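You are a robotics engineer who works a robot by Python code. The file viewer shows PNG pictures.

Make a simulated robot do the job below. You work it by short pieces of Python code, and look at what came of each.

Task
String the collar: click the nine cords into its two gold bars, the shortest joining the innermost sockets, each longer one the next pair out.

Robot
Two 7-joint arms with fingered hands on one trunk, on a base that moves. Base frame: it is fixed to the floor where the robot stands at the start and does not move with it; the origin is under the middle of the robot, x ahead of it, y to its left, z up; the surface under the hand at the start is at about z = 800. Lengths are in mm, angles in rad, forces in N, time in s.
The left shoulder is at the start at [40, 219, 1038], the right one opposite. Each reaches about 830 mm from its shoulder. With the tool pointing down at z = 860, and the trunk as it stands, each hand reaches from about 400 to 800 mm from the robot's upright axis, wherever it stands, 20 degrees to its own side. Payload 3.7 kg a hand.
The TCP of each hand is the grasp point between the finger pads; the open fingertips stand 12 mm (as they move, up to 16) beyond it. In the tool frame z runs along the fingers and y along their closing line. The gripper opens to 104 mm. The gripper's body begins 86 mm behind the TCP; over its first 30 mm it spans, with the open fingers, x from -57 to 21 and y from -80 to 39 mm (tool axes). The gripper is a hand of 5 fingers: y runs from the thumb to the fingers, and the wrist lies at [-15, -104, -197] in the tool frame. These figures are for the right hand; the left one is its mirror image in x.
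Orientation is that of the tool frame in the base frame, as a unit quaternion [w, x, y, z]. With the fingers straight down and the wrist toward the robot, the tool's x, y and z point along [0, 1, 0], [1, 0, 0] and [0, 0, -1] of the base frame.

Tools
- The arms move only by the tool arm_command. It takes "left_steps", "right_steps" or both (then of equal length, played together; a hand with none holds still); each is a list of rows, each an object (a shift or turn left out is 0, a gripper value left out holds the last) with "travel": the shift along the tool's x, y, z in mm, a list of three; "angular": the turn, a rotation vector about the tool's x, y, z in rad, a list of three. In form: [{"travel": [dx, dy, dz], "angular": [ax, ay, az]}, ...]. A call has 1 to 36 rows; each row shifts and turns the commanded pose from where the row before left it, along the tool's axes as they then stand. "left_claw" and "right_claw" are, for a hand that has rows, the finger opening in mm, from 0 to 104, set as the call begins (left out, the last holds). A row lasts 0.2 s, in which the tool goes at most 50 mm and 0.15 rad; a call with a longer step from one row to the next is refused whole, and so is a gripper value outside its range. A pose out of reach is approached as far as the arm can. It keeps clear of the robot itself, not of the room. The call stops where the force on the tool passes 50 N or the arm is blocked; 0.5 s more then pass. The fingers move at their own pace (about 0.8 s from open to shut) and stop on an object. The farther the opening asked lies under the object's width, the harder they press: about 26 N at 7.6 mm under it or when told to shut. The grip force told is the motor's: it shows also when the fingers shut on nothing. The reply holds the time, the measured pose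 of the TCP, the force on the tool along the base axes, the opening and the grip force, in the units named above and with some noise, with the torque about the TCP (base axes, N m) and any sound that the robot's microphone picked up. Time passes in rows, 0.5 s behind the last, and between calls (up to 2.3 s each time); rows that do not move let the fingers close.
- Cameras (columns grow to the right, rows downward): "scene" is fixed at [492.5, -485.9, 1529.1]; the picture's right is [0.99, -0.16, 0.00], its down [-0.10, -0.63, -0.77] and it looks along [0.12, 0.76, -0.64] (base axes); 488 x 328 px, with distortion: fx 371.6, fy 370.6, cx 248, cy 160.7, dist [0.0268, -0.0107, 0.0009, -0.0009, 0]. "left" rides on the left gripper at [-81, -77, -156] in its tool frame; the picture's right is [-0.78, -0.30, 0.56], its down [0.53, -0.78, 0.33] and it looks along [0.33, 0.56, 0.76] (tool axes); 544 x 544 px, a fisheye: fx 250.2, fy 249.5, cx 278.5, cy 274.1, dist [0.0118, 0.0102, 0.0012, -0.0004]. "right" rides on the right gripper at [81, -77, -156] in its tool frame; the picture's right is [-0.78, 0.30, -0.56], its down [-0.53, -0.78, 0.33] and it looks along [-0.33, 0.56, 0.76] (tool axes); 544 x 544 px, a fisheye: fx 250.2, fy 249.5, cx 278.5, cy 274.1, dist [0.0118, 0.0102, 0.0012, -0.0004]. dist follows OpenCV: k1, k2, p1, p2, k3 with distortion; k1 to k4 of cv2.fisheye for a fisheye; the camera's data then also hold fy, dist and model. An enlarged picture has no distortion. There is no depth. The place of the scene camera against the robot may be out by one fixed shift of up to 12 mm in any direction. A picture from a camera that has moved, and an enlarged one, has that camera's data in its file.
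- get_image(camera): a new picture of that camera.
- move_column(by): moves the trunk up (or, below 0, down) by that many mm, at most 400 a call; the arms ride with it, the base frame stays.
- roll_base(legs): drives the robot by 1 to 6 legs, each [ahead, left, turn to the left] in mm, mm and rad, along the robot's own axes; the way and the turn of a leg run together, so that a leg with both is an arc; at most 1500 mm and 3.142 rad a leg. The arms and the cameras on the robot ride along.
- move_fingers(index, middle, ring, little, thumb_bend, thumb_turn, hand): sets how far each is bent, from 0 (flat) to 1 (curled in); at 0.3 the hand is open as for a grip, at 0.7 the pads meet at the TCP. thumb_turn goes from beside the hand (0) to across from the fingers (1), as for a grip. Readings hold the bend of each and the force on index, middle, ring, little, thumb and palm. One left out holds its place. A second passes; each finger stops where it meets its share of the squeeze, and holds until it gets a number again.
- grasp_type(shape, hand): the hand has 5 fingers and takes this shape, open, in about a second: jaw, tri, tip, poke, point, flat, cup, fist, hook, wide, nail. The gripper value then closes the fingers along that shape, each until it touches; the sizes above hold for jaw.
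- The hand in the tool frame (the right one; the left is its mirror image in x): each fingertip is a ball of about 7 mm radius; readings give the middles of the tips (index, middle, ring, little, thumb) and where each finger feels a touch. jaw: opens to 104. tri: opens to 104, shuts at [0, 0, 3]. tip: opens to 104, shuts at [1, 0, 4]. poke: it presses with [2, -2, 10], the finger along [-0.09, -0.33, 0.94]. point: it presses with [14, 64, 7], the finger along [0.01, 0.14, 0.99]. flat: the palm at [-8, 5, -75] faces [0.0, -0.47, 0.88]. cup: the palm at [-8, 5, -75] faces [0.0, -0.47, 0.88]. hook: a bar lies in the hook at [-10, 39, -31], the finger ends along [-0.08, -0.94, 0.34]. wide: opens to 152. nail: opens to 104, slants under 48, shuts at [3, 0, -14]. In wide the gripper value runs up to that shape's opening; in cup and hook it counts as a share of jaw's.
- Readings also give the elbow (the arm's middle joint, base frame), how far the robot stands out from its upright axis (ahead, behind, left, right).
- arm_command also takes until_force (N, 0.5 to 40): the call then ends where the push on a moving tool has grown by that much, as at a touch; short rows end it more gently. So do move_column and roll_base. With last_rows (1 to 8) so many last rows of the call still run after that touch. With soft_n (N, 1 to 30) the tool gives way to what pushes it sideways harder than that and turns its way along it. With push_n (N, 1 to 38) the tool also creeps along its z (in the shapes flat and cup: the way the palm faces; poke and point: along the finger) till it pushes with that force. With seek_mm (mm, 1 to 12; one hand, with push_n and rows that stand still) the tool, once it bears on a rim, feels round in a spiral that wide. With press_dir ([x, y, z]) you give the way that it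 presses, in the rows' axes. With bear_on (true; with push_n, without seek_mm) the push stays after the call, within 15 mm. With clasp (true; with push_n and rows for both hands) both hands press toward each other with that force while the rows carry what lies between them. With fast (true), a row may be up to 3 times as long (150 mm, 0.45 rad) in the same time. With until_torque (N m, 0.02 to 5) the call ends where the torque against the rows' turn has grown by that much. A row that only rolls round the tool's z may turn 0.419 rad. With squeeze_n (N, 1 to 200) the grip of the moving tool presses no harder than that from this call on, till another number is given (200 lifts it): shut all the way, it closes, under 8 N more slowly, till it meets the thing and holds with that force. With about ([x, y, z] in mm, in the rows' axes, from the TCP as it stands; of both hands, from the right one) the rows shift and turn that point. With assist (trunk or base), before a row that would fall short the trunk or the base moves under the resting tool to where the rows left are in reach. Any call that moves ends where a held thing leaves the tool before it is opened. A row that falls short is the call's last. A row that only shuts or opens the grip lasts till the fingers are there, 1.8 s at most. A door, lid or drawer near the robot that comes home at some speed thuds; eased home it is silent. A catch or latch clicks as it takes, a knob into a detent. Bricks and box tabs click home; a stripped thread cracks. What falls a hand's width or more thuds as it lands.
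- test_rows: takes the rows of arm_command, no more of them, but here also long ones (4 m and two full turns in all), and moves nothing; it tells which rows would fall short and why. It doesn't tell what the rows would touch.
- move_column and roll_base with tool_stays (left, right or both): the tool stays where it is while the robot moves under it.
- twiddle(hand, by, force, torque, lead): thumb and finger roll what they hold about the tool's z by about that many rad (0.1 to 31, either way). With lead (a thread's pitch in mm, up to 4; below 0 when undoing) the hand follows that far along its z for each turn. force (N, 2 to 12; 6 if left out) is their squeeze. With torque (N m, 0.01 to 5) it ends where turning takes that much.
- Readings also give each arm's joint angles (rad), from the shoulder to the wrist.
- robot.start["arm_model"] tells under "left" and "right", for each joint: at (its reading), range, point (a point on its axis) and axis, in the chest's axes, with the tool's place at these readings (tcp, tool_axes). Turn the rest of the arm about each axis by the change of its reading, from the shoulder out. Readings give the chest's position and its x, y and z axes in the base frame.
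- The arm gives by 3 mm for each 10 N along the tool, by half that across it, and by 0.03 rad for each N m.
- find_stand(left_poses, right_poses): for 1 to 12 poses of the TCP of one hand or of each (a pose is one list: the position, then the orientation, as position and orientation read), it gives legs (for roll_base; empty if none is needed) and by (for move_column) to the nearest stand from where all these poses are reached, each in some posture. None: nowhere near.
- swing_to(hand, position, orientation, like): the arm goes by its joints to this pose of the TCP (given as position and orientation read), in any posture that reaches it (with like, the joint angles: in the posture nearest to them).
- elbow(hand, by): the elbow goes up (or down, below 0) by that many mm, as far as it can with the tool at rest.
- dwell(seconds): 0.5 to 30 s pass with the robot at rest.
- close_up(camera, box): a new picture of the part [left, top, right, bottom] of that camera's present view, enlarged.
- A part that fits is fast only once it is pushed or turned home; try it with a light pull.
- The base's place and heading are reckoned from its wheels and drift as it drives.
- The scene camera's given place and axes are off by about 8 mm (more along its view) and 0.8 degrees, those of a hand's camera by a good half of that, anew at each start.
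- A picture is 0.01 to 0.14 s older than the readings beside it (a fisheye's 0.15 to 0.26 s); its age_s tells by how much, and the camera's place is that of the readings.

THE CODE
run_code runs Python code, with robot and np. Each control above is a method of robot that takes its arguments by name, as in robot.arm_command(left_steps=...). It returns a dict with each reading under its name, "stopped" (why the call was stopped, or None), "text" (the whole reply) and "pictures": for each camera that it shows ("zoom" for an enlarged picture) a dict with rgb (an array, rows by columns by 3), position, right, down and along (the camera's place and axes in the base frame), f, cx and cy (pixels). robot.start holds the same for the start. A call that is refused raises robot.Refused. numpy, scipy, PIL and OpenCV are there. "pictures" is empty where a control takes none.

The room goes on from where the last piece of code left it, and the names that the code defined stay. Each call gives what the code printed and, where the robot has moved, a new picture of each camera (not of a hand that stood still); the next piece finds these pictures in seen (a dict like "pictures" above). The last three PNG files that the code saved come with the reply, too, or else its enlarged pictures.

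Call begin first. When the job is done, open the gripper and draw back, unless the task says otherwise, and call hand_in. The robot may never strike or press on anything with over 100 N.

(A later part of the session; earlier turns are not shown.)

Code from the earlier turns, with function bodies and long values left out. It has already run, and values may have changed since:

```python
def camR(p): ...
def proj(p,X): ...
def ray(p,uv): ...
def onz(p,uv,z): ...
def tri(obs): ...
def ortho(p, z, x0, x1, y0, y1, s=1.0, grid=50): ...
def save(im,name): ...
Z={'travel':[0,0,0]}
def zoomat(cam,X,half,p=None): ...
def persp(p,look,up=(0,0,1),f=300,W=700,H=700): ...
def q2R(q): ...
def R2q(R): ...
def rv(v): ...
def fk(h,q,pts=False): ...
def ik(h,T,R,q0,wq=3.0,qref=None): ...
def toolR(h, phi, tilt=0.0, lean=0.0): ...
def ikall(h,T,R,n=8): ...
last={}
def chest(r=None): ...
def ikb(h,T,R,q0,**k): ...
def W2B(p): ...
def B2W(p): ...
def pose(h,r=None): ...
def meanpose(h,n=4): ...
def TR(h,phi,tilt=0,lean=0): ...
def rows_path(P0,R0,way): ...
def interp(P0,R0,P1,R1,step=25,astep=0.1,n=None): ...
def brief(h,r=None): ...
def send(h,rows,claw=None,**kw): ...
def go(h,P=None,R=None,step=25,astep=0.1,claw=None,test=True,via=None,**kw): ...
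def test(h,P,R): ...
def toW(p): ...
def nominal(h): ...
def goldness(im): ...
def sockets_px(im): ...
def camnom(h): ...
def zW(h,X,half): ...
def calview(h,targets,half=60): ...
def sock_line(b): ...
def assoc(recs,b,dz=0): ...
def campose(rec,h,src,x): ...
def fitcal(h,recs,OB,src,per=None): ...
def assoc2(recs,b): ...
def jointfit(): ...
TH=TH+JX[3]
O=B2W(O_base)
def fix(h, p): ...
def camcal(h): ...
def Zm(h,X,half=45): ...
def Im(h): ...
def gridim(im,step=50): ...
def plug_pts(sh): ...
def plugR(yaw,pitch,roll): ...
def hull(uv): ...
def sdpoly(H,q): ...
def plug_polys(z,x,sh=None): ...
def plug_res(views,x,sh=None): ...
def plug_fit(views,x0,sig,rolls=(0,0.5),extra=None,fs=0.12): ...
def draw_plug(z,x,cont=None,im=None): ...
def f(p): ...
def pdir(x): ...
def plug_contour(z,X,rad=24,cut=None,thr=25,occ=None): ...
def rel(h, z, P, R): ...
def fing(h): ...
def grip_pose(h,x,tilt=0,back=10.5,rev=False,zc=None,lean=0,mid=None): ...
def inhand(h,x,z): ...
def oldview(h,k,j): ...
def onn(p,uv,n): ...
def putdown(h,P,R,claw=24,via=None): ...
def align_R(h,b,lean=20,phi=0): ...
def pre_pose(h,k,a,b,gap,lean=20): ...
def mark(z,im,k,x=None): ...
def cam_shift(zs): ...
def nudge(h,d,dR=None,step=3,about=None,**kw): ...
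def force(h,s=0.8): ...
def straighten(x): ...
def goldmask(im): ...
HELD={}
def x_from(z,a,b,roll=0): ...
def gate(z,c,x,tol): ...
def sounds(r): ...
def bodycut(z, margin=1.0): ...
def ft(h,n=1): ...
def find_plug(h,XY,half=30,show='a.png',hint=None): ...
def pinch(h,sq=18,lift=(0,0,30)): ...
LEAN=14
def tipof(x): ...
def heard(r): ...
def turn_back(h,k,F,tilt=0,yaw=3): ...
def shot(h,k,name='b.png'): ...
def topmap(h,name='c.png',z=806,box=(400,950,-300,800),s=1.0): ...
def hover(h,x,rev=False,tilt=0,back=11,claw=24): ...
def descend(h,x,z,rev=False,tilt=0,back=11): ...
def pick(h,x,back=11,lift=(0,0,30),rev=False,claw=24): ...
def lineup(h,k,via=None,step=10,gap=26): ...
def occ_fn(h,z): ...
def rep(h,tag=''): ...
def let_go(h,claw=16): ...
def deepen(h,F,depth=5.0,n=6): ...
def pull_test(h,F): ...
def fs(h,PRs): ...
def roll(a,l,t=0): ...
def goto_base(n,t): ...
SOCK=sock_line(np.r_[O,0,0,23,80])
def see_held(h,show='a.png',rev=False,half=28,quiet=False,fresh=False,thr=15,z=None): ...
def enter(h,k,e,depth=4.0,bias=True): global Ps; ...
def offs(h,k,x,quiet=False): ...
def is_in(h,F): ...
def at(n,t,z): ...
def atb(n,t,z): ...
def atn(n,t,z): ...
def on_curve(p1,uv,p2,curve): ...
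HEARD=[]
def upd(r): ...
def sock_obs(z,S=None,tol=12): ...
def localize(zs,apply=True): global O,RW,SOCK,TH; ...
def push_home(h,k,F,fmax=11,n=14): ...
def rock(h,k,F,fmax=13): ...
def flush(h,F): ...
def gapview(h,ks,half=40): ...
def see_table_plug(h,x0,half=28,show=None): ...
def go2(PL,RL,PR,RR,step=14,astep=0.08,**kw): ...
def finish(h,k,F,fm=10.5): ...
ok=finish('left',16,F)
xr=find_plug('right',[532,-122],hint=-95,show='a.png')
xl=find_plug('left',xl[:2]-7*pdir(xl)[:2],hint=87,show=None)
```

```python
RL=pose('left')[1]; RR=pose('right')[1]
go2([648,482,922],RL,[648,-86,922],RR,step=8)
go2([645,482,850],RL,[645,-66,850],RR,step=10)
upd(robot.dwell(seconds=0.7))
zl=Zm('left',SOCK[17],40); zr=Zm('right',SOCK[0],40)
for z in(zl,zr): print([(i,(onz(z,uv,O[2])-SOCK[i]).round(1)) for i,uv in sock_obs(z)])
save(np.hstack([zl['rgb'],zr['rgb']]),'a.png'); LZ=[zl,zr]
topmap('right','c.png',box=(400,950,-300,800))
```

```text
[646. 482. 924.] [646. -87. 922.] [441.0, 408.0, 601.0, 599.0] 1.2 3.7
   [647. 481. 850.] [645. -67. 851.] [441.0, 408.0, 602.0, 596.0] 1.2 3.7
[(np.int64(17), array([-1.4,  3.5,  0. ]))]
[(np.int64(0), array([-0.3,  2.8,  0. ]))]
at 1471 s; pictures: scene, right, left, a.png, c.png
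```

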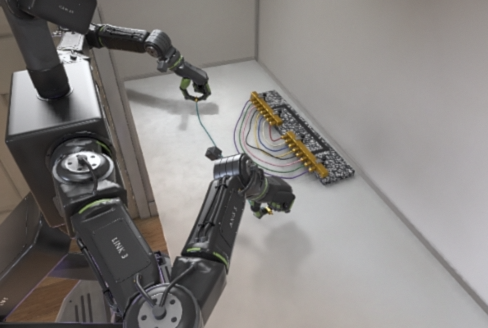

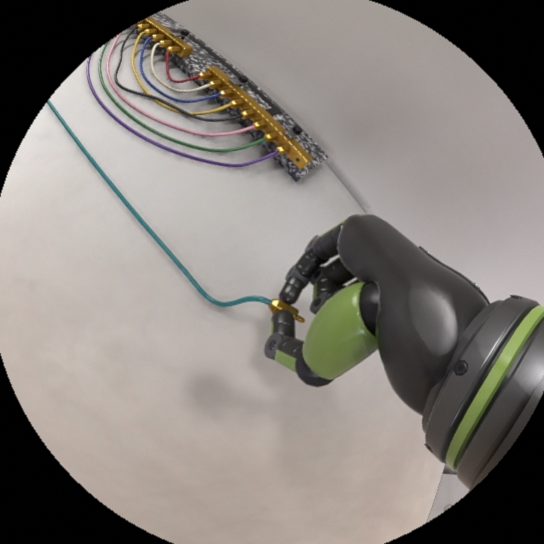

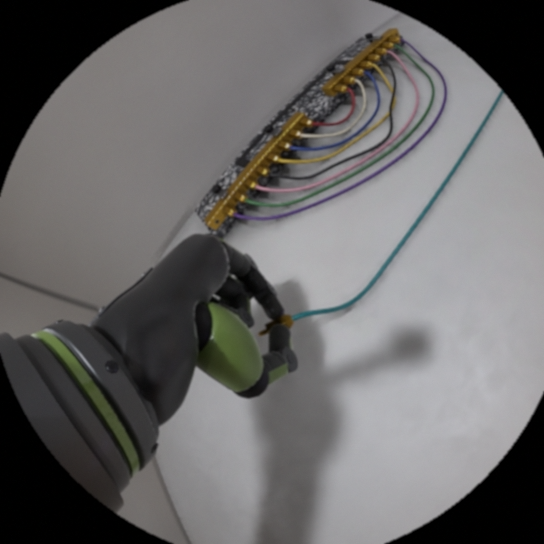

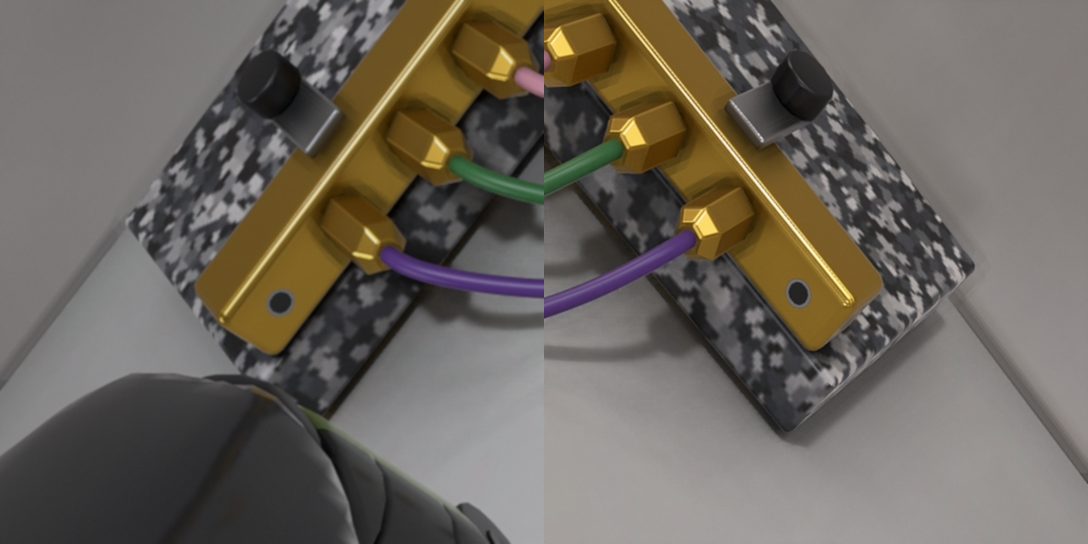

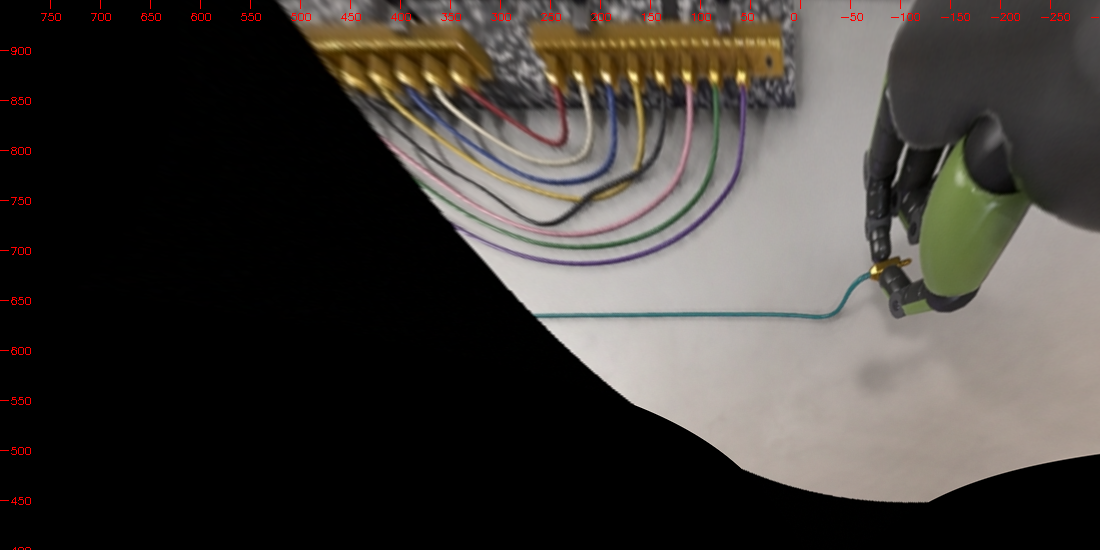

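```python
localize(LZ)
go2([695,496,832],TR('left',50,-3,-7),[700,-32,832],TR('right',-45,-5,8),step=10)
go2([745,490,832],TR('left',25,-3,-7),[750,0,836],TR('right',-12,-8,12),step=10)
a,b=HELD['right']; P,R=pre_pose('right',0,a,b,-5,LEAN); print(test('right',P,R)[:200] if test('right',P,R) else '')
x,e=lineup('right',0,via=[([775,SOCK[0,1]-12,840],TR('right',-5,-8,12))],step=8)
print(pose('right')[0],last['right_finger forces'],last['right_joint angles'])
```

```text
localize 2 [-0.89  3.14] 3.1 mrad rms 0.24
  O [842.77 246.34 832.3 ] 16.04015210189805
   [694. 495. 831.] [701. -30. 831.] [502.0, 408.0, 599.0, 587.0] 1.1 3.7
   [745. 491. 832.] [749.  -1. 837.] [568.0, 405.0, 571.0, 533.0] 1.1 3.7
every row is in reach
right fingertips at the last pose, as now bent (base frame): [[787.0, 258.0, 837.0], [813.0, 246.0, 875.0], [830.0, 248.0, 880.0], [843.0, 251.0, 881.0], [794.0, 240.0, 833.0]]
  in hand [ -7.23  -1.71 -11.34] [-0.98 -0.02 -0.17] tip [-16.26  -1.94 -12.89] ym -1.8 fit 0.02 181 of 234
  tip-socket [-25.99   2.16  -2.07] angles [ 1.3 -0.8] cam shift [-0.9  0.5 -0.3] 0 0
  tip-socket [-7.74 -1.93  0.26] angles [0.3 0.1] cam shift [-0.9  0.5 -0.3] 0 0
[816.81  23.21 823.7 ] [17.4, 0.1, 0.0, 0.1, 17.0, 0.0] [1.356, 0.511, -1.237, 0.754, 2.189, -1.571, -1.353]
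at 1481 s; pictures: scene, right, left, a.png
```

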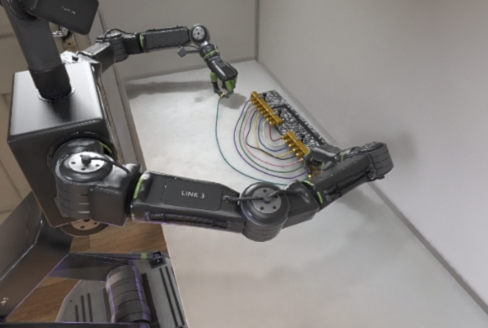

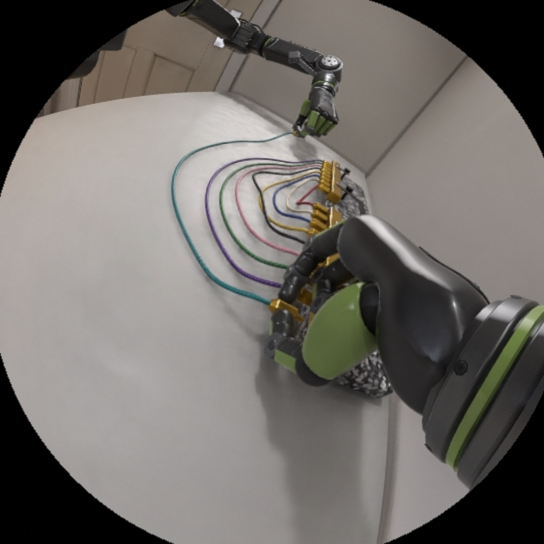

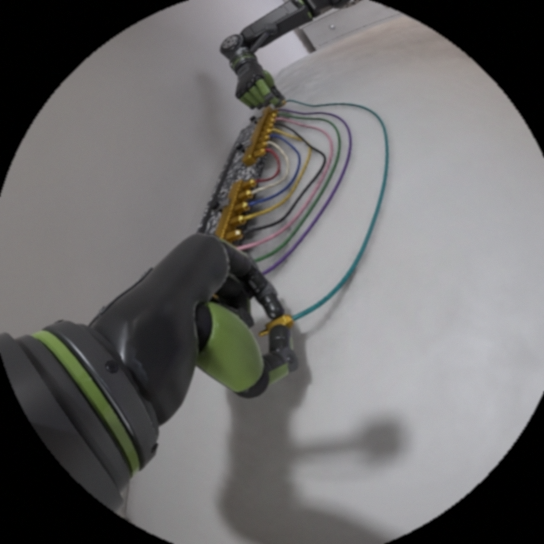

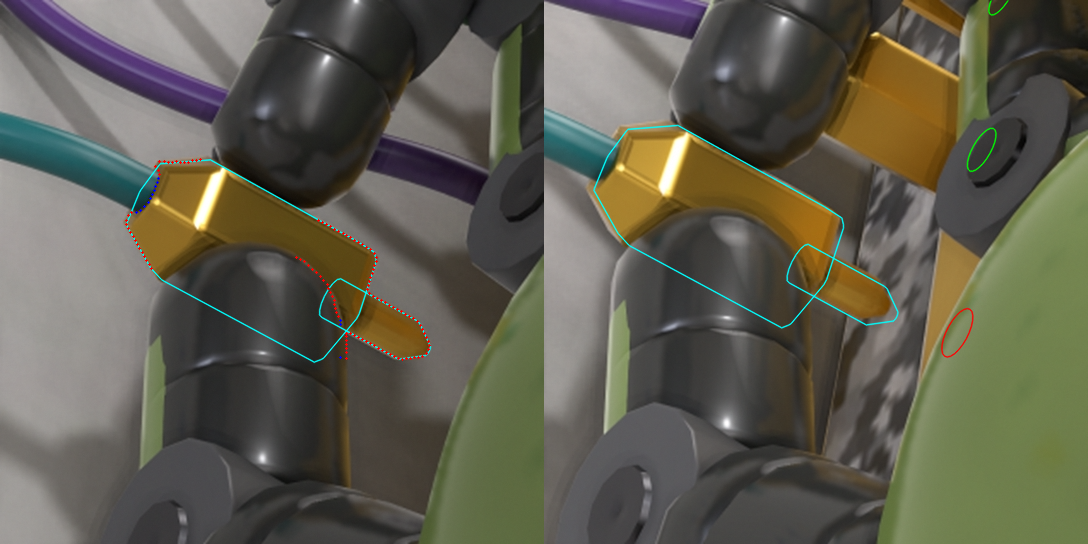

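```python
x,z,a,b=see_held('right',show=None); e=offs('right',0,x)
nudge('right',[0,-e[1],-e[2]]); upd(robot.dwell(seconds=0.5))
x,z,a,b=see_held('right',show=None); e=offs('right',0,x)
F,r=enter('right',0,e)
F=deepen('right',F)
shot('right',0)
P,R=pose('right'); z=Zm('right',P+R@HELD['right'][0],28); save(mark(z,z['rgb'],0),'a.png')
```

```text
in hand [ -6.76  -1.41 -11.01] [-0.99  0.   -0.14] tip [-15.83  -1.38 -12.31] ym -1.6 fit 0.046 182 of 351
  tip-socket [-8.28 -1.28 -0.1 ] angles [ 2.2 -1.1] cam shift [-0.9  0.5 -0.3] 0 0
  in hand [ -6.77  -1.42 -11.01] [-0.99  0.   -0.14] tip [-15.84  -1.41 -12.32] ym -1.6 fit 0.048 179 of 360
  tip-socket [-8.57  1.02 -0.19] angles [ 2.1 -1. ] cam shift [-0.9  0.5 -0.3] 0 0
  enter STOP d=3.1 F=[ 0.4 -0.  -0.2] Tz=0.01 i/t=18.2/17.3
  deepen[] d=3.2 F=[-2.5  0.9 -0.1] Tz=-0.01 i/t=18.2/17.2
  deepen[] d=3.1 F=[-4.4  1.5  0.2] Tz=0.00 i/t=18.5/16.8
  deepen[] d=5.9 F=[-5.6  1.1  0.6] Tz=-0.01 i/t=18.1/16.7
at 1491 s; pictures: scene, right, b.png, a.png
```

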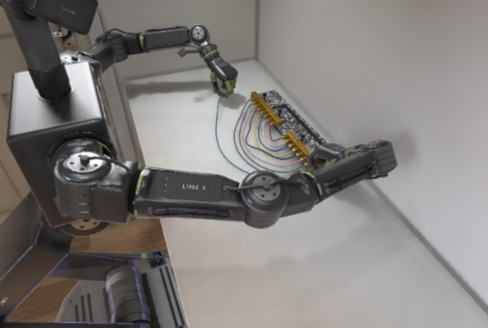

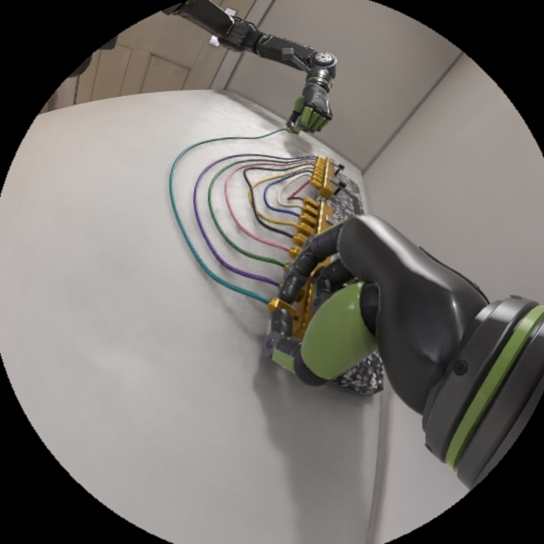

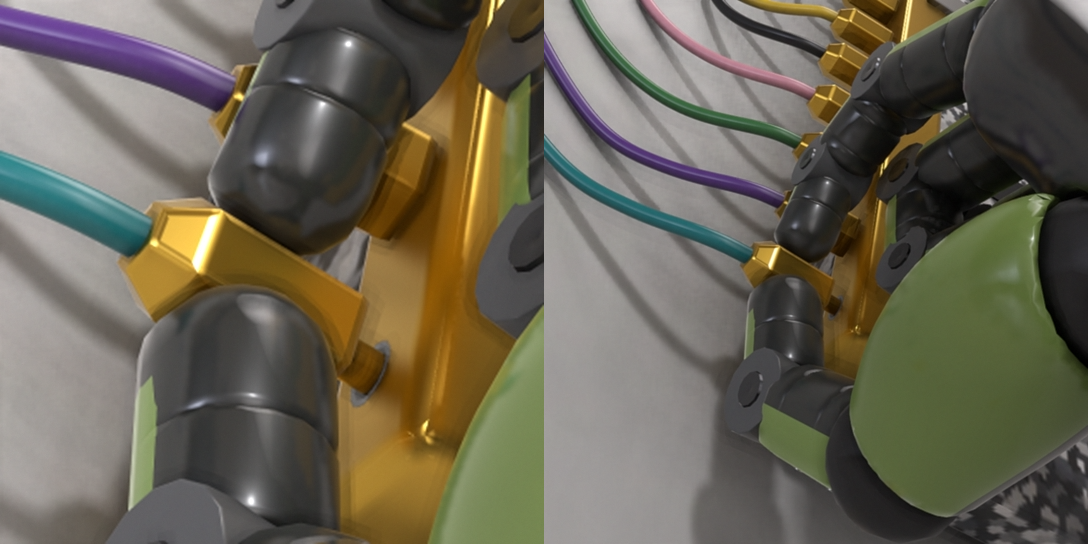

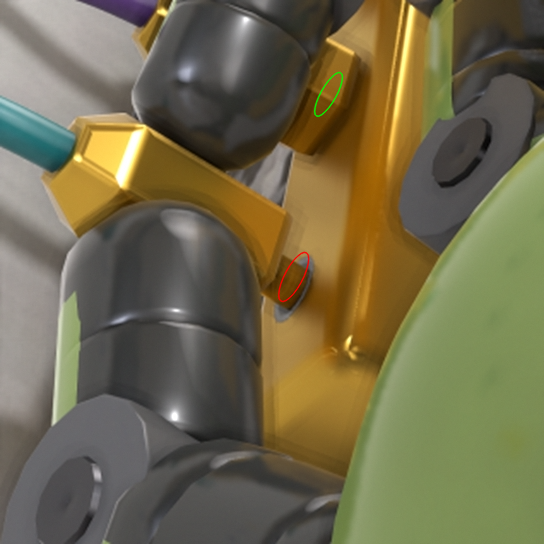

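```python
ok=finish('right',0,F,fm=10); print(ok,last['stands out'],last['right_touch'])
```

```text
turn[] d=5.2 F=[-1.2  2.7 -1.7] Tz=0.01 i/t=18.4/16.3
  turn[] d=5.7 F=[-2.1  2.4 -3.3] Tz=0.01 i/t=19.5/16.8
  turn[] d=5.8 F=[-5.9  3.5 -1.6] Tz=0.04 i/t=23.9/17.7
  push d=5.9 F=[-7.5  3.6 -1.6] Tz=0.04 i/t=24.3/17.5
  push d=6.3 F=[-8.7  1.9 -1. ] Tz=0.04 i/t=23.0/18.2
  push d=6.8 F=[-9.1  2.2 -1. ] Tz=0.00 i/t=23.1/18.2
  rock d=8.4 F=[-6.3  0.6 -1.2] Tz=-0.02 i/t=20.1/17.8
  rock d=8.6 F=[-6.2  2.4 -0.4] Tz=0.06 i/t=21.2/17.3
   [(1502.5, 'heard: snap')]
  flush d=10.4 F=[-6.8  1.6  0.1] Tz=0.01 i/t=21.9/18.3
  flush d=10.9 F=[-8.4  0.6  0.4] Tz=0.04 i/t=22.5/18.5
  flush d=11.0 F=[-8.8  1.4  0.2] Tz=0.03 i/t=22.6/18.3
  flush d=11.2 F=[-11.5   0.8   0.3] Tz=0.01 i/t=22.9/18.6
  pull [ 3.1 -0.5 -1.5] [10.7  2.7 -2.6]
  open [] [0.0, 0.1, 0.0, 0.0, 0.1, 0.0]
  away []
Traceback (most recent call last):
  File "code141", line 1, in <module>
    ok=finish('right',0,F,fm=10); print(ok,last['stands out'],last['right_touch'])
                                                              ~~~~^^^^^^^^^^^^^^^
KeyError: 'right_touch'
at 1518 s; pictures: scene, right, c.png
```

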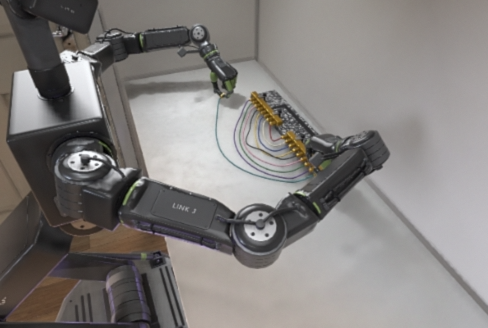

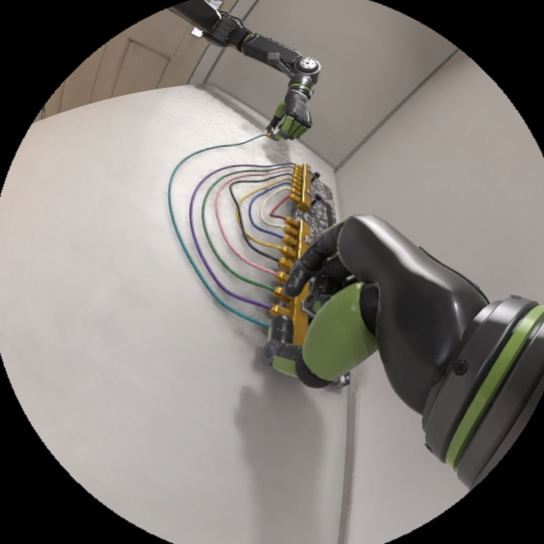

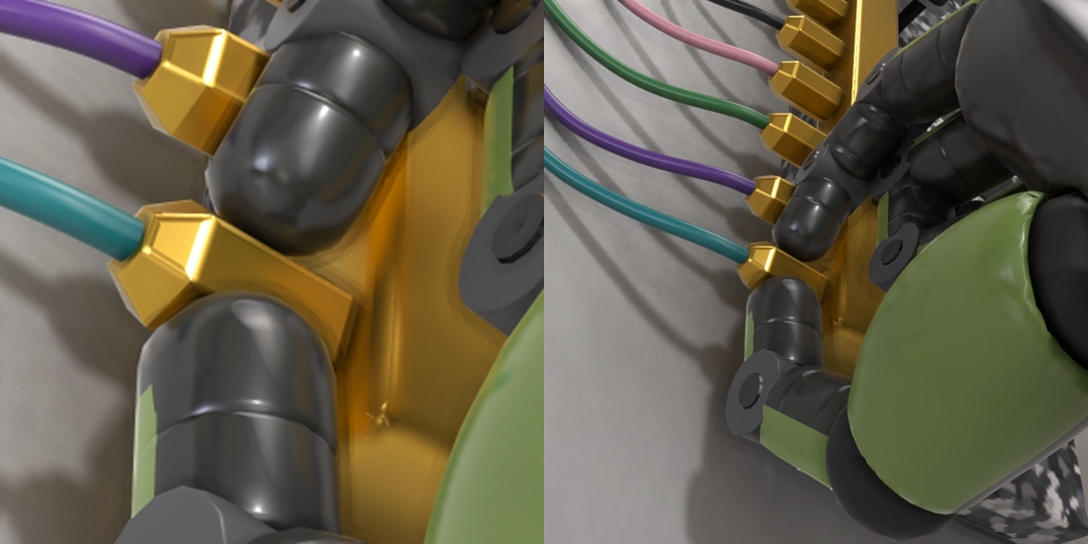

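```python
go('right',[745,-90,930],TR('right',-20,8),step=20)
a,b=HELD['left']; P,R=pre_pose('left',17,a,b,50,LEAN)
go('left',P+[0,6,3],R,step=8); print(pose('left')[0],last['stands out'],last['left_joint angles'])
upd(robot.dwell(seconds=0.5))
assert last['stands out'][2]<540
b_=B2W(last['robot x, y, heading'][:2]+[0]); print(b_)
r=upd(robot.roll_base(legs=[[9,58,0]],tool_stays='left'))
print(r['stopped'],sounds(r),pose('left')[0], B2W(last['robot x, y, heading'][:2]+[0]),last['robot x, y, heading'][2]-TH,last['stands out'],last['left_joint angles'])
P,R=pre_pose('left',17,a,b,-6,LEAN); print(test('left',P,R)[:200])
```

```text
[772.36 469.36 827.8 ] [611.0, 407.0, 500.0, 570.0] [1.241, 0.764, -1.045, 0.911, 2.115, -1.719, -1.384]
[258.38 194.06   0.  ]
None [] [771.92 470.74 828.  ] [268.53 251.81   0.  ] -0.008953466698809975 [606.0, 405.0, 499.0, 570.0] [1.203, 0.761, -1.063, 1.114, 2.126, -1.574, -1.246]
every row is in reach
left fingertips at the last pose, as now bent (base frame): [[668.0, 673.0, 838.0], [682.0, 696.0, 878.0], [699.0, 702.0, 882.0], [711.0, 707.0, 883.0], [665.0, 692.0, 834.0]]
at 1524 s; pictures: scene, right, left
```

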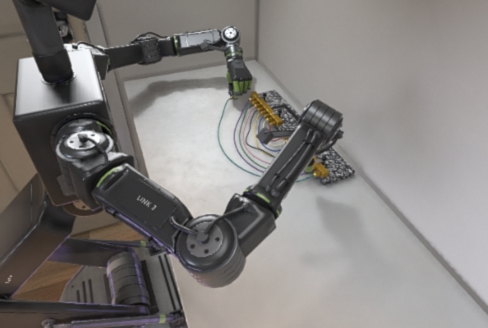

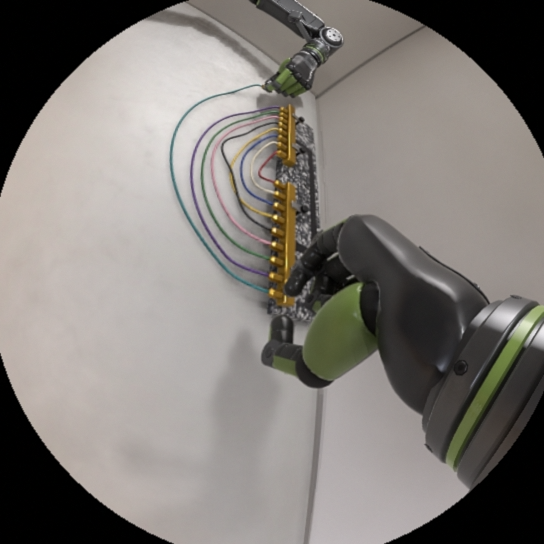

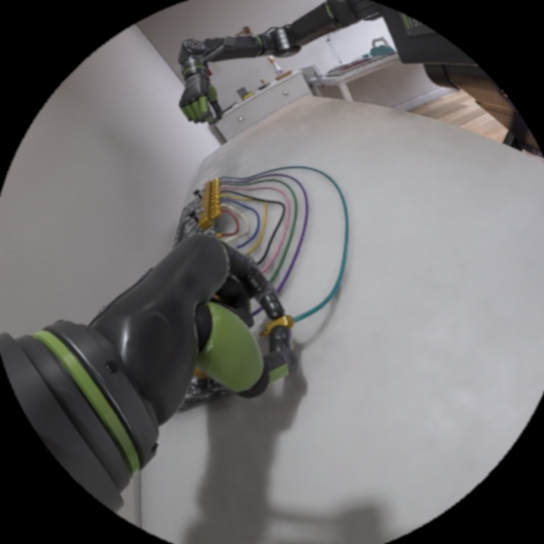

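```python
x,e=lineup('left',17,step=6)
nudge('left',[-e[0]-2.8,-e[1],-e[2]],step=1.0,until_force=3); upd(robot.dwell(seconds=0.5))
x,z,a,b=see_held('left',show=None); e=offs('left',17,x)
z2=Zm('left',SOCK[17],14)
save(np.hstack([mark(z,draw_plug(z,x),17),z2['rgb']]),'a.png')
```

```text
in hand [  7.71  -4.34 -11.2 ] [ 0.97 -0.01 -0.23] tip [ 16.64  -4.42 -13.3 ] ym -3.6 fit 0.045 180 of 186
  tip-socket [-26.8   -0.93   0.33] angles [-1.   3.4] cam shift [-0.3 -0.7  0.2] 0 0
  tip-socket [-6.14  0.59 -1.23] angles [0.2 0.3] cam shift [-0.3 -0.7  0.2] 0 0
  in hand [  7.25  -5.05 -12.38] [ 0.95 -0.05 -0.31] tip [ 15.96  -5.52 -15.2 ] ym -4.4 fit 0.032 132 of 430
  tip-socket [-3.96  2.54  2.71] angles [3.7 4.3] cam shift [-0.3 -0.7  0.2] 0 0
at 1531 s; pictures: scene, left, a.png
```

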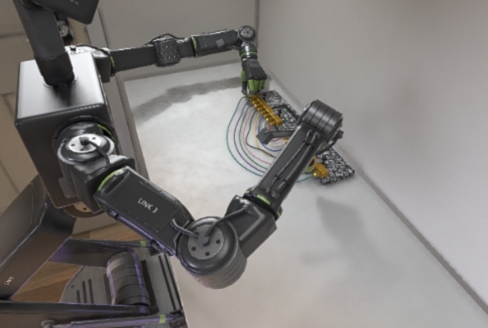

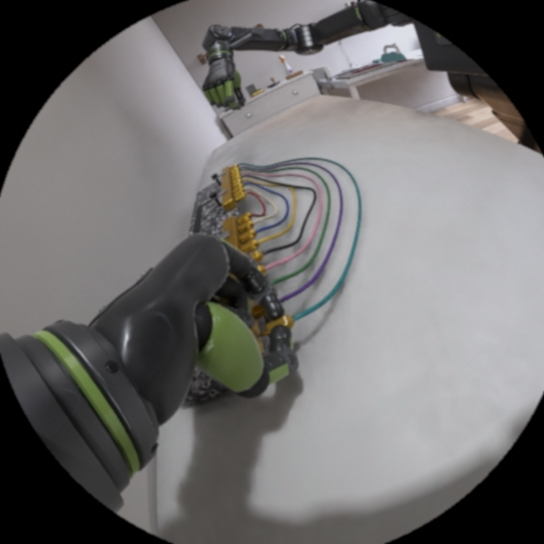

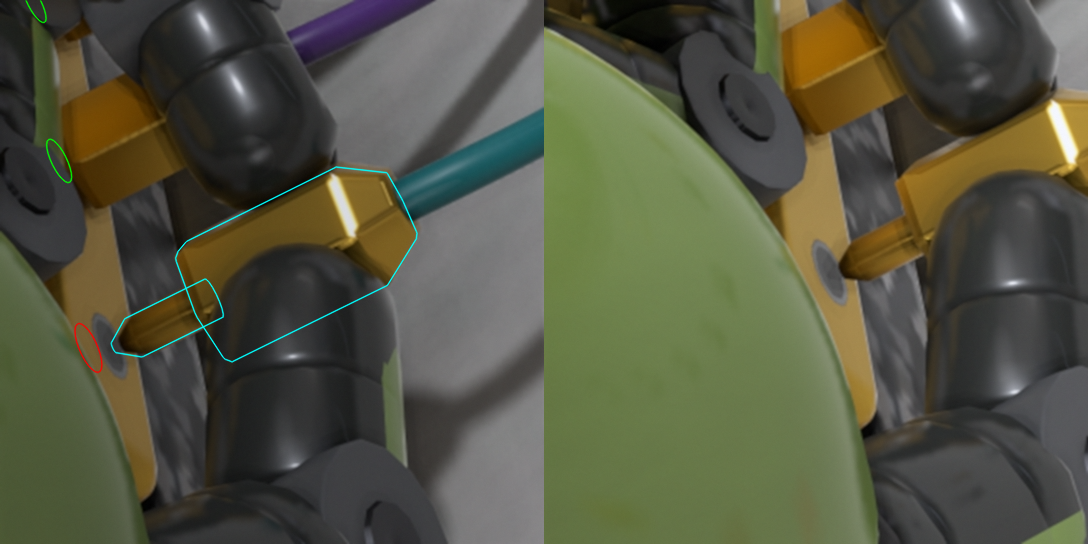

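```python
HELD['left']=(np.array([7.3,-4.2,-11.2]),np.array([0.973,-0.01,-0.23]))
Ps=pose('left')[0]+[2.0,0,0]
r=nudge('left',[6,0,0],step=1.0,until_force=4); F=rep('left','  enter '+('STOP' if r['stopped'] else ''))
F=deepen('left',F)
shot('left',17)
```

```text
enter  d=2.8 F=[-2.5 -1.4 -1.1] Tz=0.00 i/t=20.9/18.5
  deepen[] d=4.3 F=[-3.6 -1.6 -1.2] Tz=-0.01 i/t=21.1/18.3
  deepen[] d=5.4 F=[-5.2 -2.1 -0.9] Tz=0.01 i/t=20.9/17.9
at 1537 s; pictures: scene, left, b.png
```

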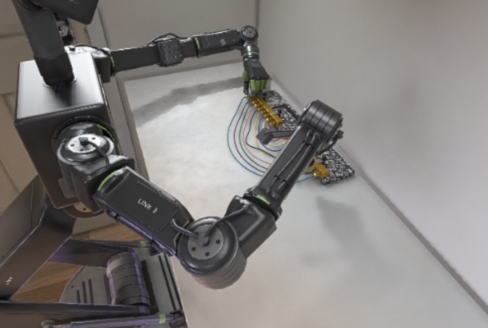

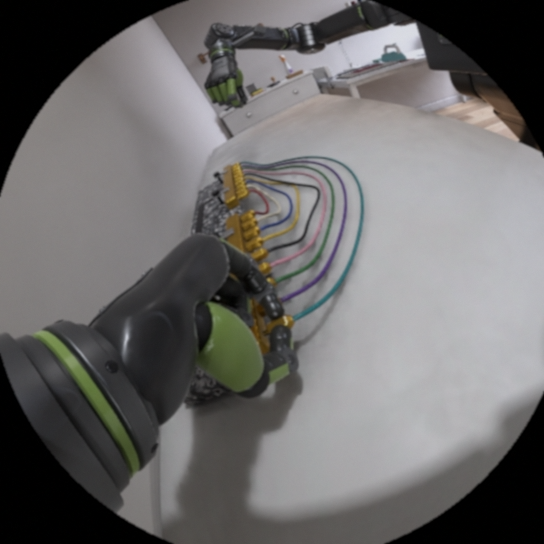

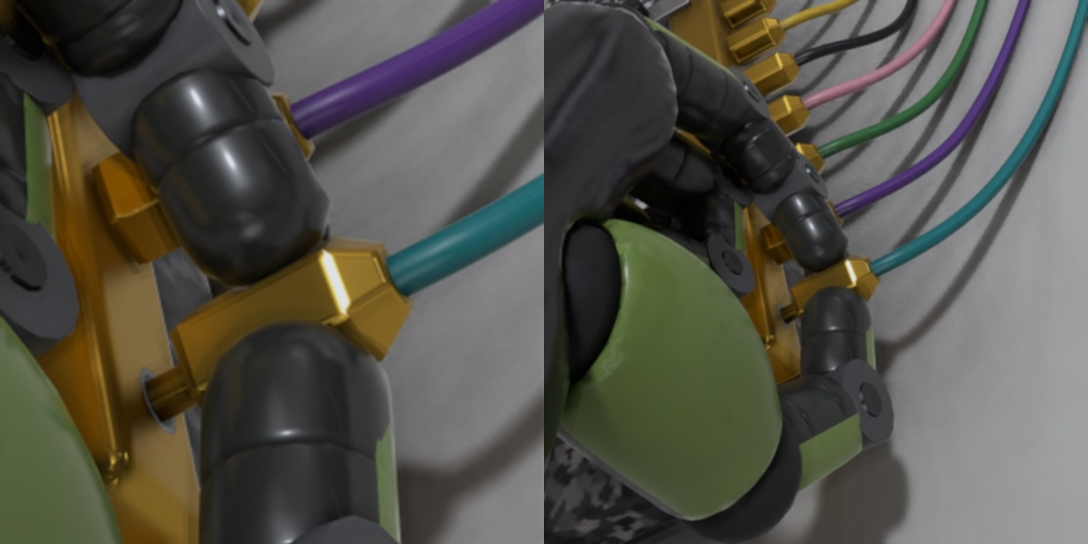

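```python
O=O+[-1.3,0,0]; SOCK=sock_line(np.r_[O,0,0,23,80])
ok=finish('left',17,F,fm=10); print(ok,last['stands out'])
```

```text
turn[] d=6.1 F=[-3.3 -1.7 -1.6] Tz=-0.01 i/t=21.3/17.5
  turn[] d=6.1 F=[-1.4 -1.  -2.3] Tz=-0.01 i/t=21.9/18.1
  turn[] d=6.9 F=[-2.9 -2.2 -2.7] Tz=0.01 i/t=23.4/17.8
  turn[] d=7.1 F=[-4.4 -2.6 -2.2] Tz=-0.02 i/t=22.5/17.7
  push d=8.2 F=[-5.6 -3.  -2.1] Tz=-0.01 i/t=20.6/17.2
  push d=8.4 F=[-8.1 -2.7 -0.6] Tz=0.01 i/t=22.7/18.4
  push d=8.8 F=[-9.2 -1.3 -0.4] Tz=-0.01 i/t=22.9/20.6
  rock d=8.5 F=[-8.4 -2.  -0.5] Tz=0.05 i/t=21.3/19.9
  rock d=8.6 F=[-9.1 -2.6 -0.7] Tz=0.02 i/t=21.8/20.7
  rock d=8.7 F=[-9.1 -2.   0.8] Tz=0.03 i/t=23.1/21.3
  rock d=10.7 F=[-7.6  1.6 -0.1] Tz=0.06 i/t=20.9/22.7
  push d=11.5 F=[-7.3  1.5 -0.2] Tz=0.06 i/t=21.3/22.2
  push d=12.3 F=[-6.8  0.7 -0.1] Tz=0.04 i/t=20.0/21.6
False [634.0, 410.0, 476.0, 569.0]
at 1556 s; pictures: scene, left, c.png
```

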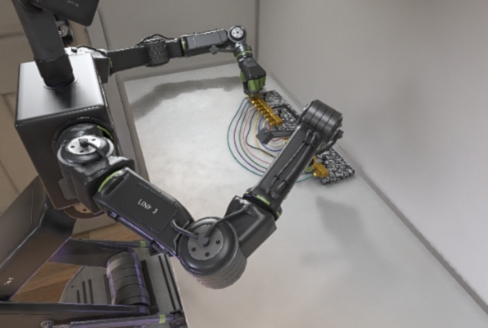

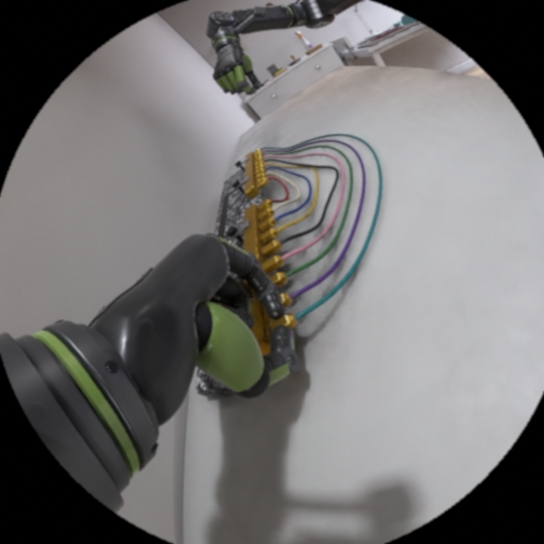

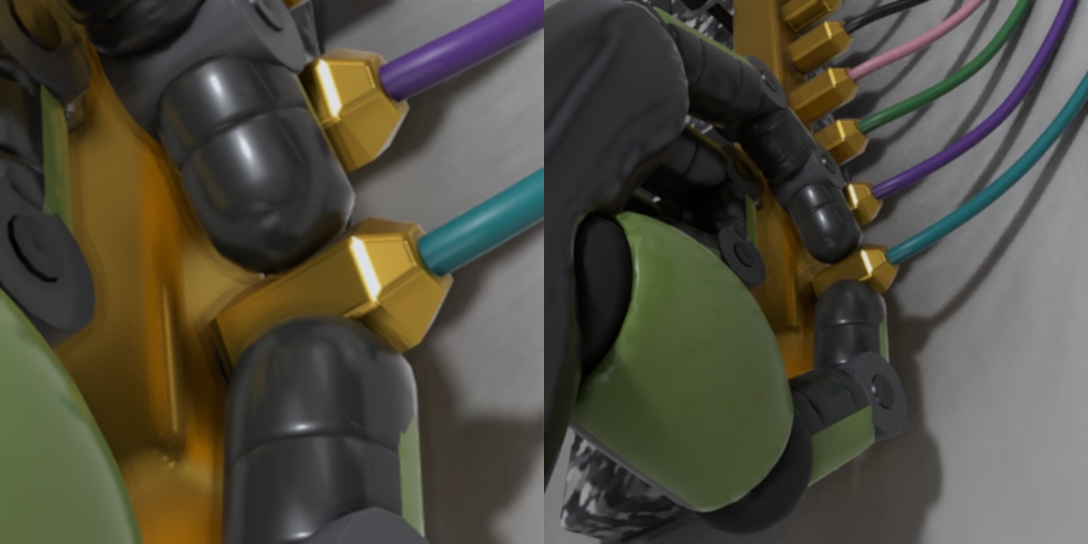

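```python
print(HEARD[-4:]); print(fing('left'))
P,R=pose('left'); z=Zm('left',P+R@[6,-4,-11],14)
z2=Zm('right',SOCK[17]-[8,0,0],40)
save(np.hstack([z['rgb'],z2['rgb']]),'a.png')
```

```text
[(1230.8, 'heard: snap'), (1338.4, 'heard: snap'), (1403.6, 'heard: snap'), (1502.5, 'heard: snap')]
w=1.6 g=17.9 ff=[20.0, 0.0, 0.0, 0.1, 21.6, 0.1] tips=[-4.5, 5.7, -13.3],[-3.8, -13.6, -14.9] touch=[[-1.5, 0.9, -7.5], None, None, None, [-2.9, -10.3, -8.2]]
at 1556 s; pictures: a.png
```

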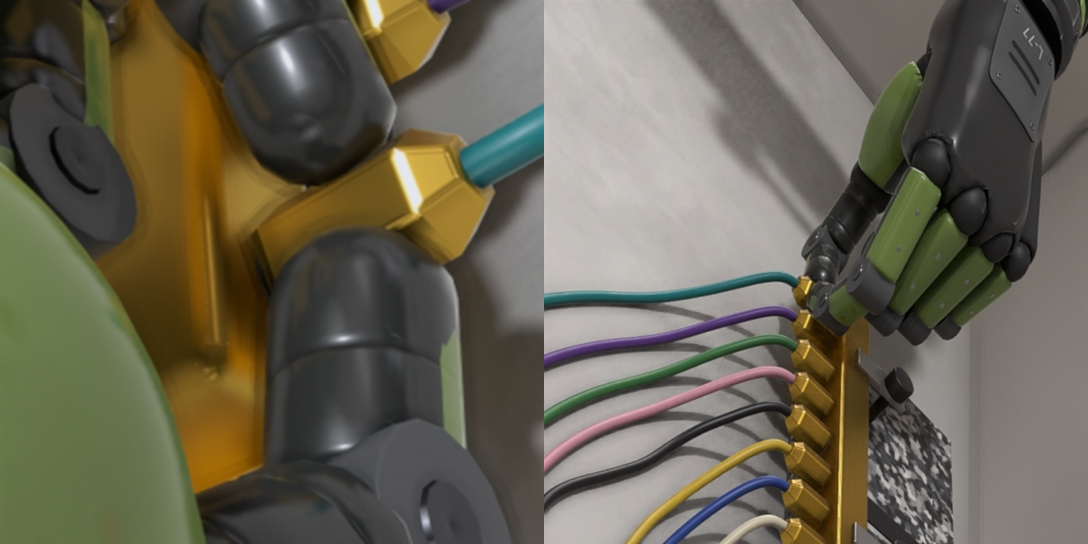

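```python
h='left'
F=rep(h); nudge(h,[0.3*F[0],0,0],step=1); F=rep(h)
P0,R0=pose(h); u=-R0[:,1]-0.4*R0[:,2]
r=send(h,rows_path(P0,R0,[(P0+u*s,R0) for s in(0.5,1.0,1.5,1.5,1.5)]),claw=12); print(heard(r),fing(h))
nudge(h,[-4.5,0,0],step=1.5)
P1,R1=pose(h)
r=send(h,rows_path(P1,R1,[(P1-u*s,R1) for s in(0.5,1.0,1.5,1.5,1.5,1.5)]),claw=0,squeeze_n=8); print(heard(r),fing(h))
for s_ in (16,24): r=send(h,[Z]*4,claw=0,squeeze_n=s_)
print(fing(h)); F=rep(h)
shot(h,17)
```

```text
d=12.3 F=[-6.3  1.2 -0.3] Tz=0.01 i/t=19.9/21.6
 d=12.9 F=[-2.5  0.5 -2.1] Tz=0.03 i/t=19.9/21.3
[] w=14.0 g=0.1 ff=[1.0, 0.1, 0.1, 0.0, 0.0, 0.0] tips=[-4.0, 15.1, -13.7],[-2.8, -15.2, -13.1] touch=[[-3.0, 15.2, -6.3], None, None, None, None]
[] w=4.2 g=8.1 ff=[6.0, 0.1, 0.0, 0.0, 8.7, 0.0] tips=[-3.5, 7.9, -13.1],[-2.8, -14.0, -14.1] touch=[[-0.3, 2.1, -7.9], None, None, None, [0.0, -8.3, -7.9]]
w=2.5 g=23.9 ff=[22.2, 0.0, 0.0, 0.0, 22.7, 0.1] tips=[-3.8, 7.4, -13.8],[-2.3, -14.6, -14.3] touch=[[-0.8, 2.3, -8.9], None, None, None, [0.2, -9.0, -7.6]]
 d=7.8 F=[-2.4  0.9  0.3] Tz=0.01 i/t=22.2/22.8
at 1566 s; pictures: scene, left, b.png
```

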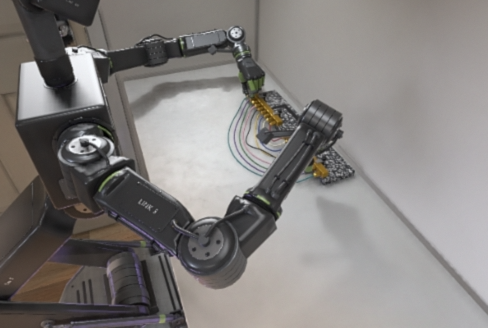

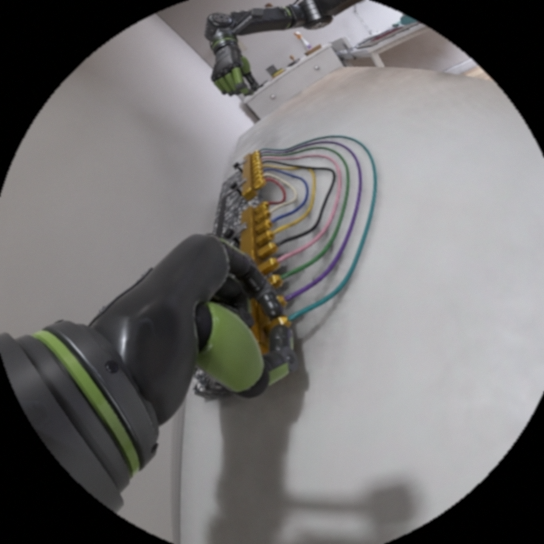

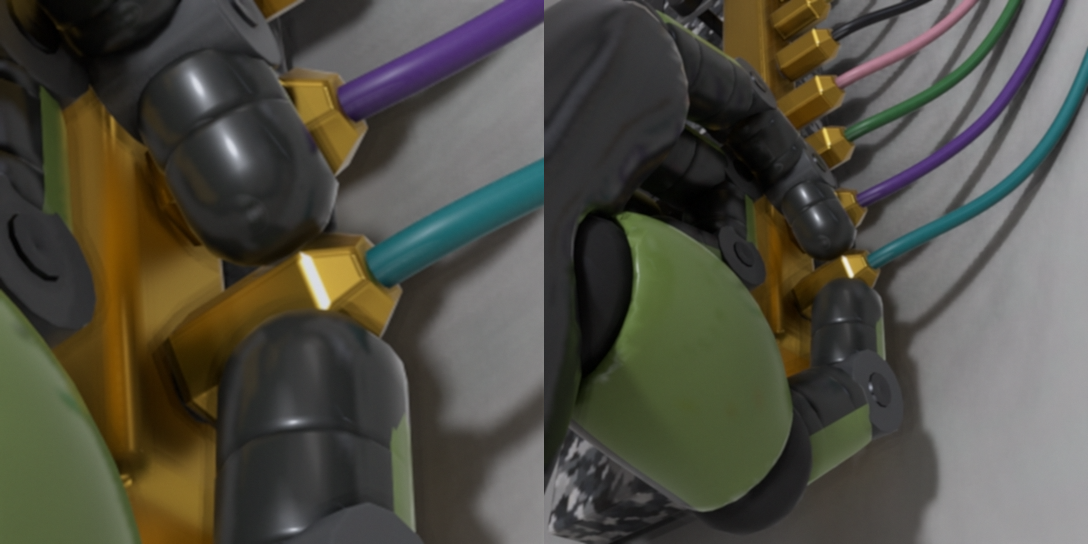

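```python
ok,F=push_home(h,17,F,fmax=9.8,n=8)
print(ok); shot(h,17)
```

```text
push d=8.1 F=[-5.5  1.4 -0.1] Tz=-0.01 i/t=24.0/22.9
   [(1566.9, 'heard: snap')]
True
at 1568 s; pictures: scene, b.png
```

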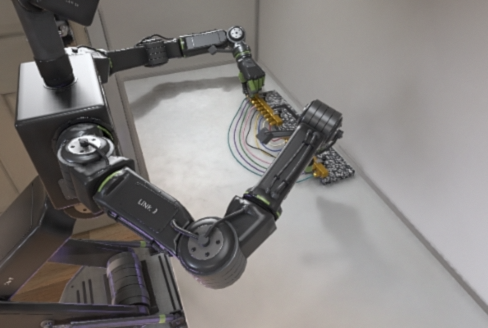

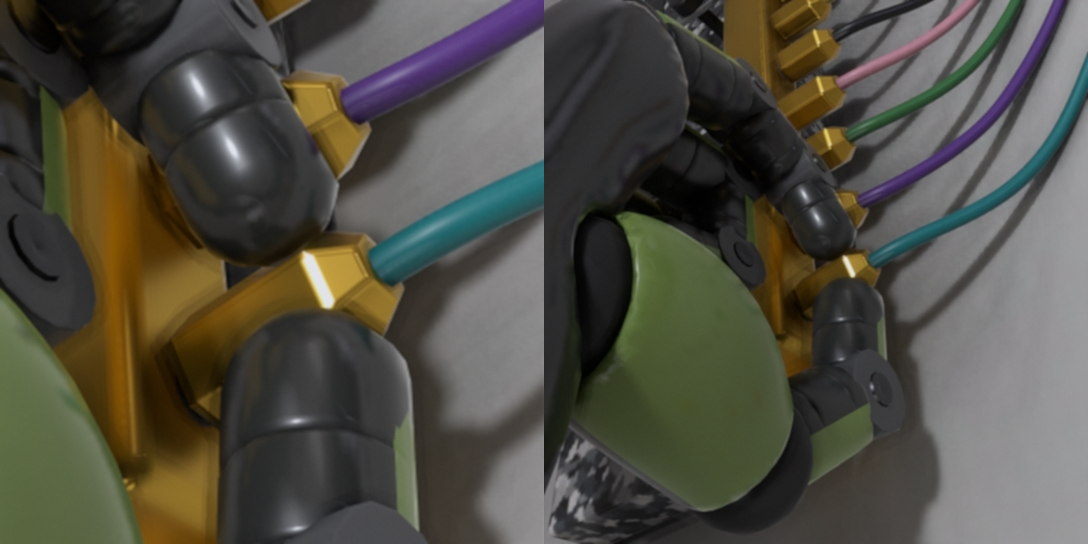

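```python
for i in range(6):
    if F[0]<-9.5: break
    nudge(h,[0.7,0.12*F[1],0.12*F[2]]); F=rep(h,'  flush')
shot(h,17,'c.png')
if pull_test(h,F): print(let_go(h))
print(last['stands out'],pose('left')[0])
```

```text
flush d=9.8 F=[-5.7  1.4  0.2] Tz=0.00 i/t=23.8/22.9
  flush d=10.1 F=[-7.1  0.9  0.1] Tz=0.01 i/t=24.7/22.9
  flush d=10.3 F=[-8.5  0.4 -0.1] Tz=0.02 i/t=27.8/25.5
  flush d=10.7 F=[-8.5  0.1  0.1] Tz=0.02 i/t=28.1/25.5
  flush d=10.0 F=[-9.6  0.2 -0. ] Tz=0.01 i/t=27.7/25.4
  pull [2.1 2.3 0.1] [ 9.  -2.  -3.3]
  open [] [0.0, 0.0, 0.0, 0.0, 0.0, 0.0]
  away []
True
[600.0, 409.0, 513.0, 569.0] [801.53 482.51 876.6 ]
at 1586 s; pictures: scene, left, c.png
```

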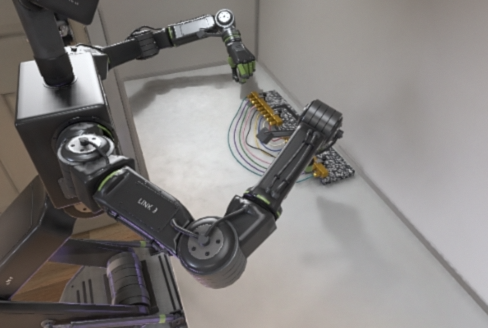

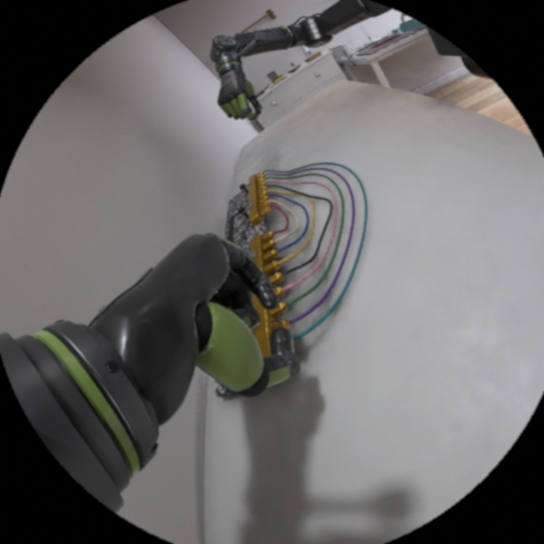

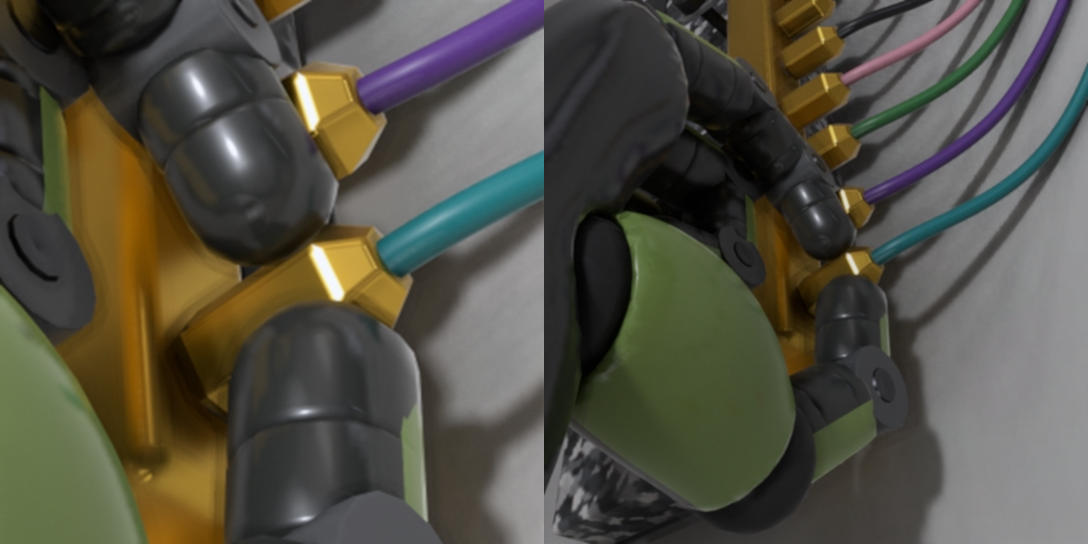

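```python
go('left',[800,482,935],pose('left')[1],step=15)
goto_base(258,185)
for h,P,R in(('left',[838,484,900],TR('left',130,0)),('right',[838,-6,895],TR('right',-130,0))):
    print(test(h,P,R)[:160])
    P0,R0=pose(h)
    go(h,P,R,via=[([800,P[1],945],TR(h,70 if h=='left' else -70,0)),([P[0],P[1],930],R)],step=20,astep=0.12); print(pose(h)[0],last['stands out'],sounds(last))
upd(robot.dwell(seconds=0.7))
save(gapview('left',range(9,18)),'a.png'); save(gapview('right',range(0,9)),'b.png')
```

```text
base [255.5 188.8] 0.003 [598.0, 409.0, 509.0, 571.0] []
every row is in reach
left fingertips at the last pose, as now bent (base frame): [[683.0, 710.0, 913.0], [662.0, 701.0, 948.0], [647.0, 707.0, 956.0], [637.0, 
[839.66 484.87 899.9 ] [636.0, 409.0, 503.0, 569.0] []
every row is in reach
right fingertips at the last pose, as now bent (base frame): [[821.0, 223.0, 909.0], [800.0, 220.0, 942.0], [789.0, 206.0, 951.0], [784.0,
[836.52  -5.24 893.2 ] [636.0, 409.0, 504.0, 443.0] []
at 1598 s; pictures: scene, right, left, a.png, b.png
```

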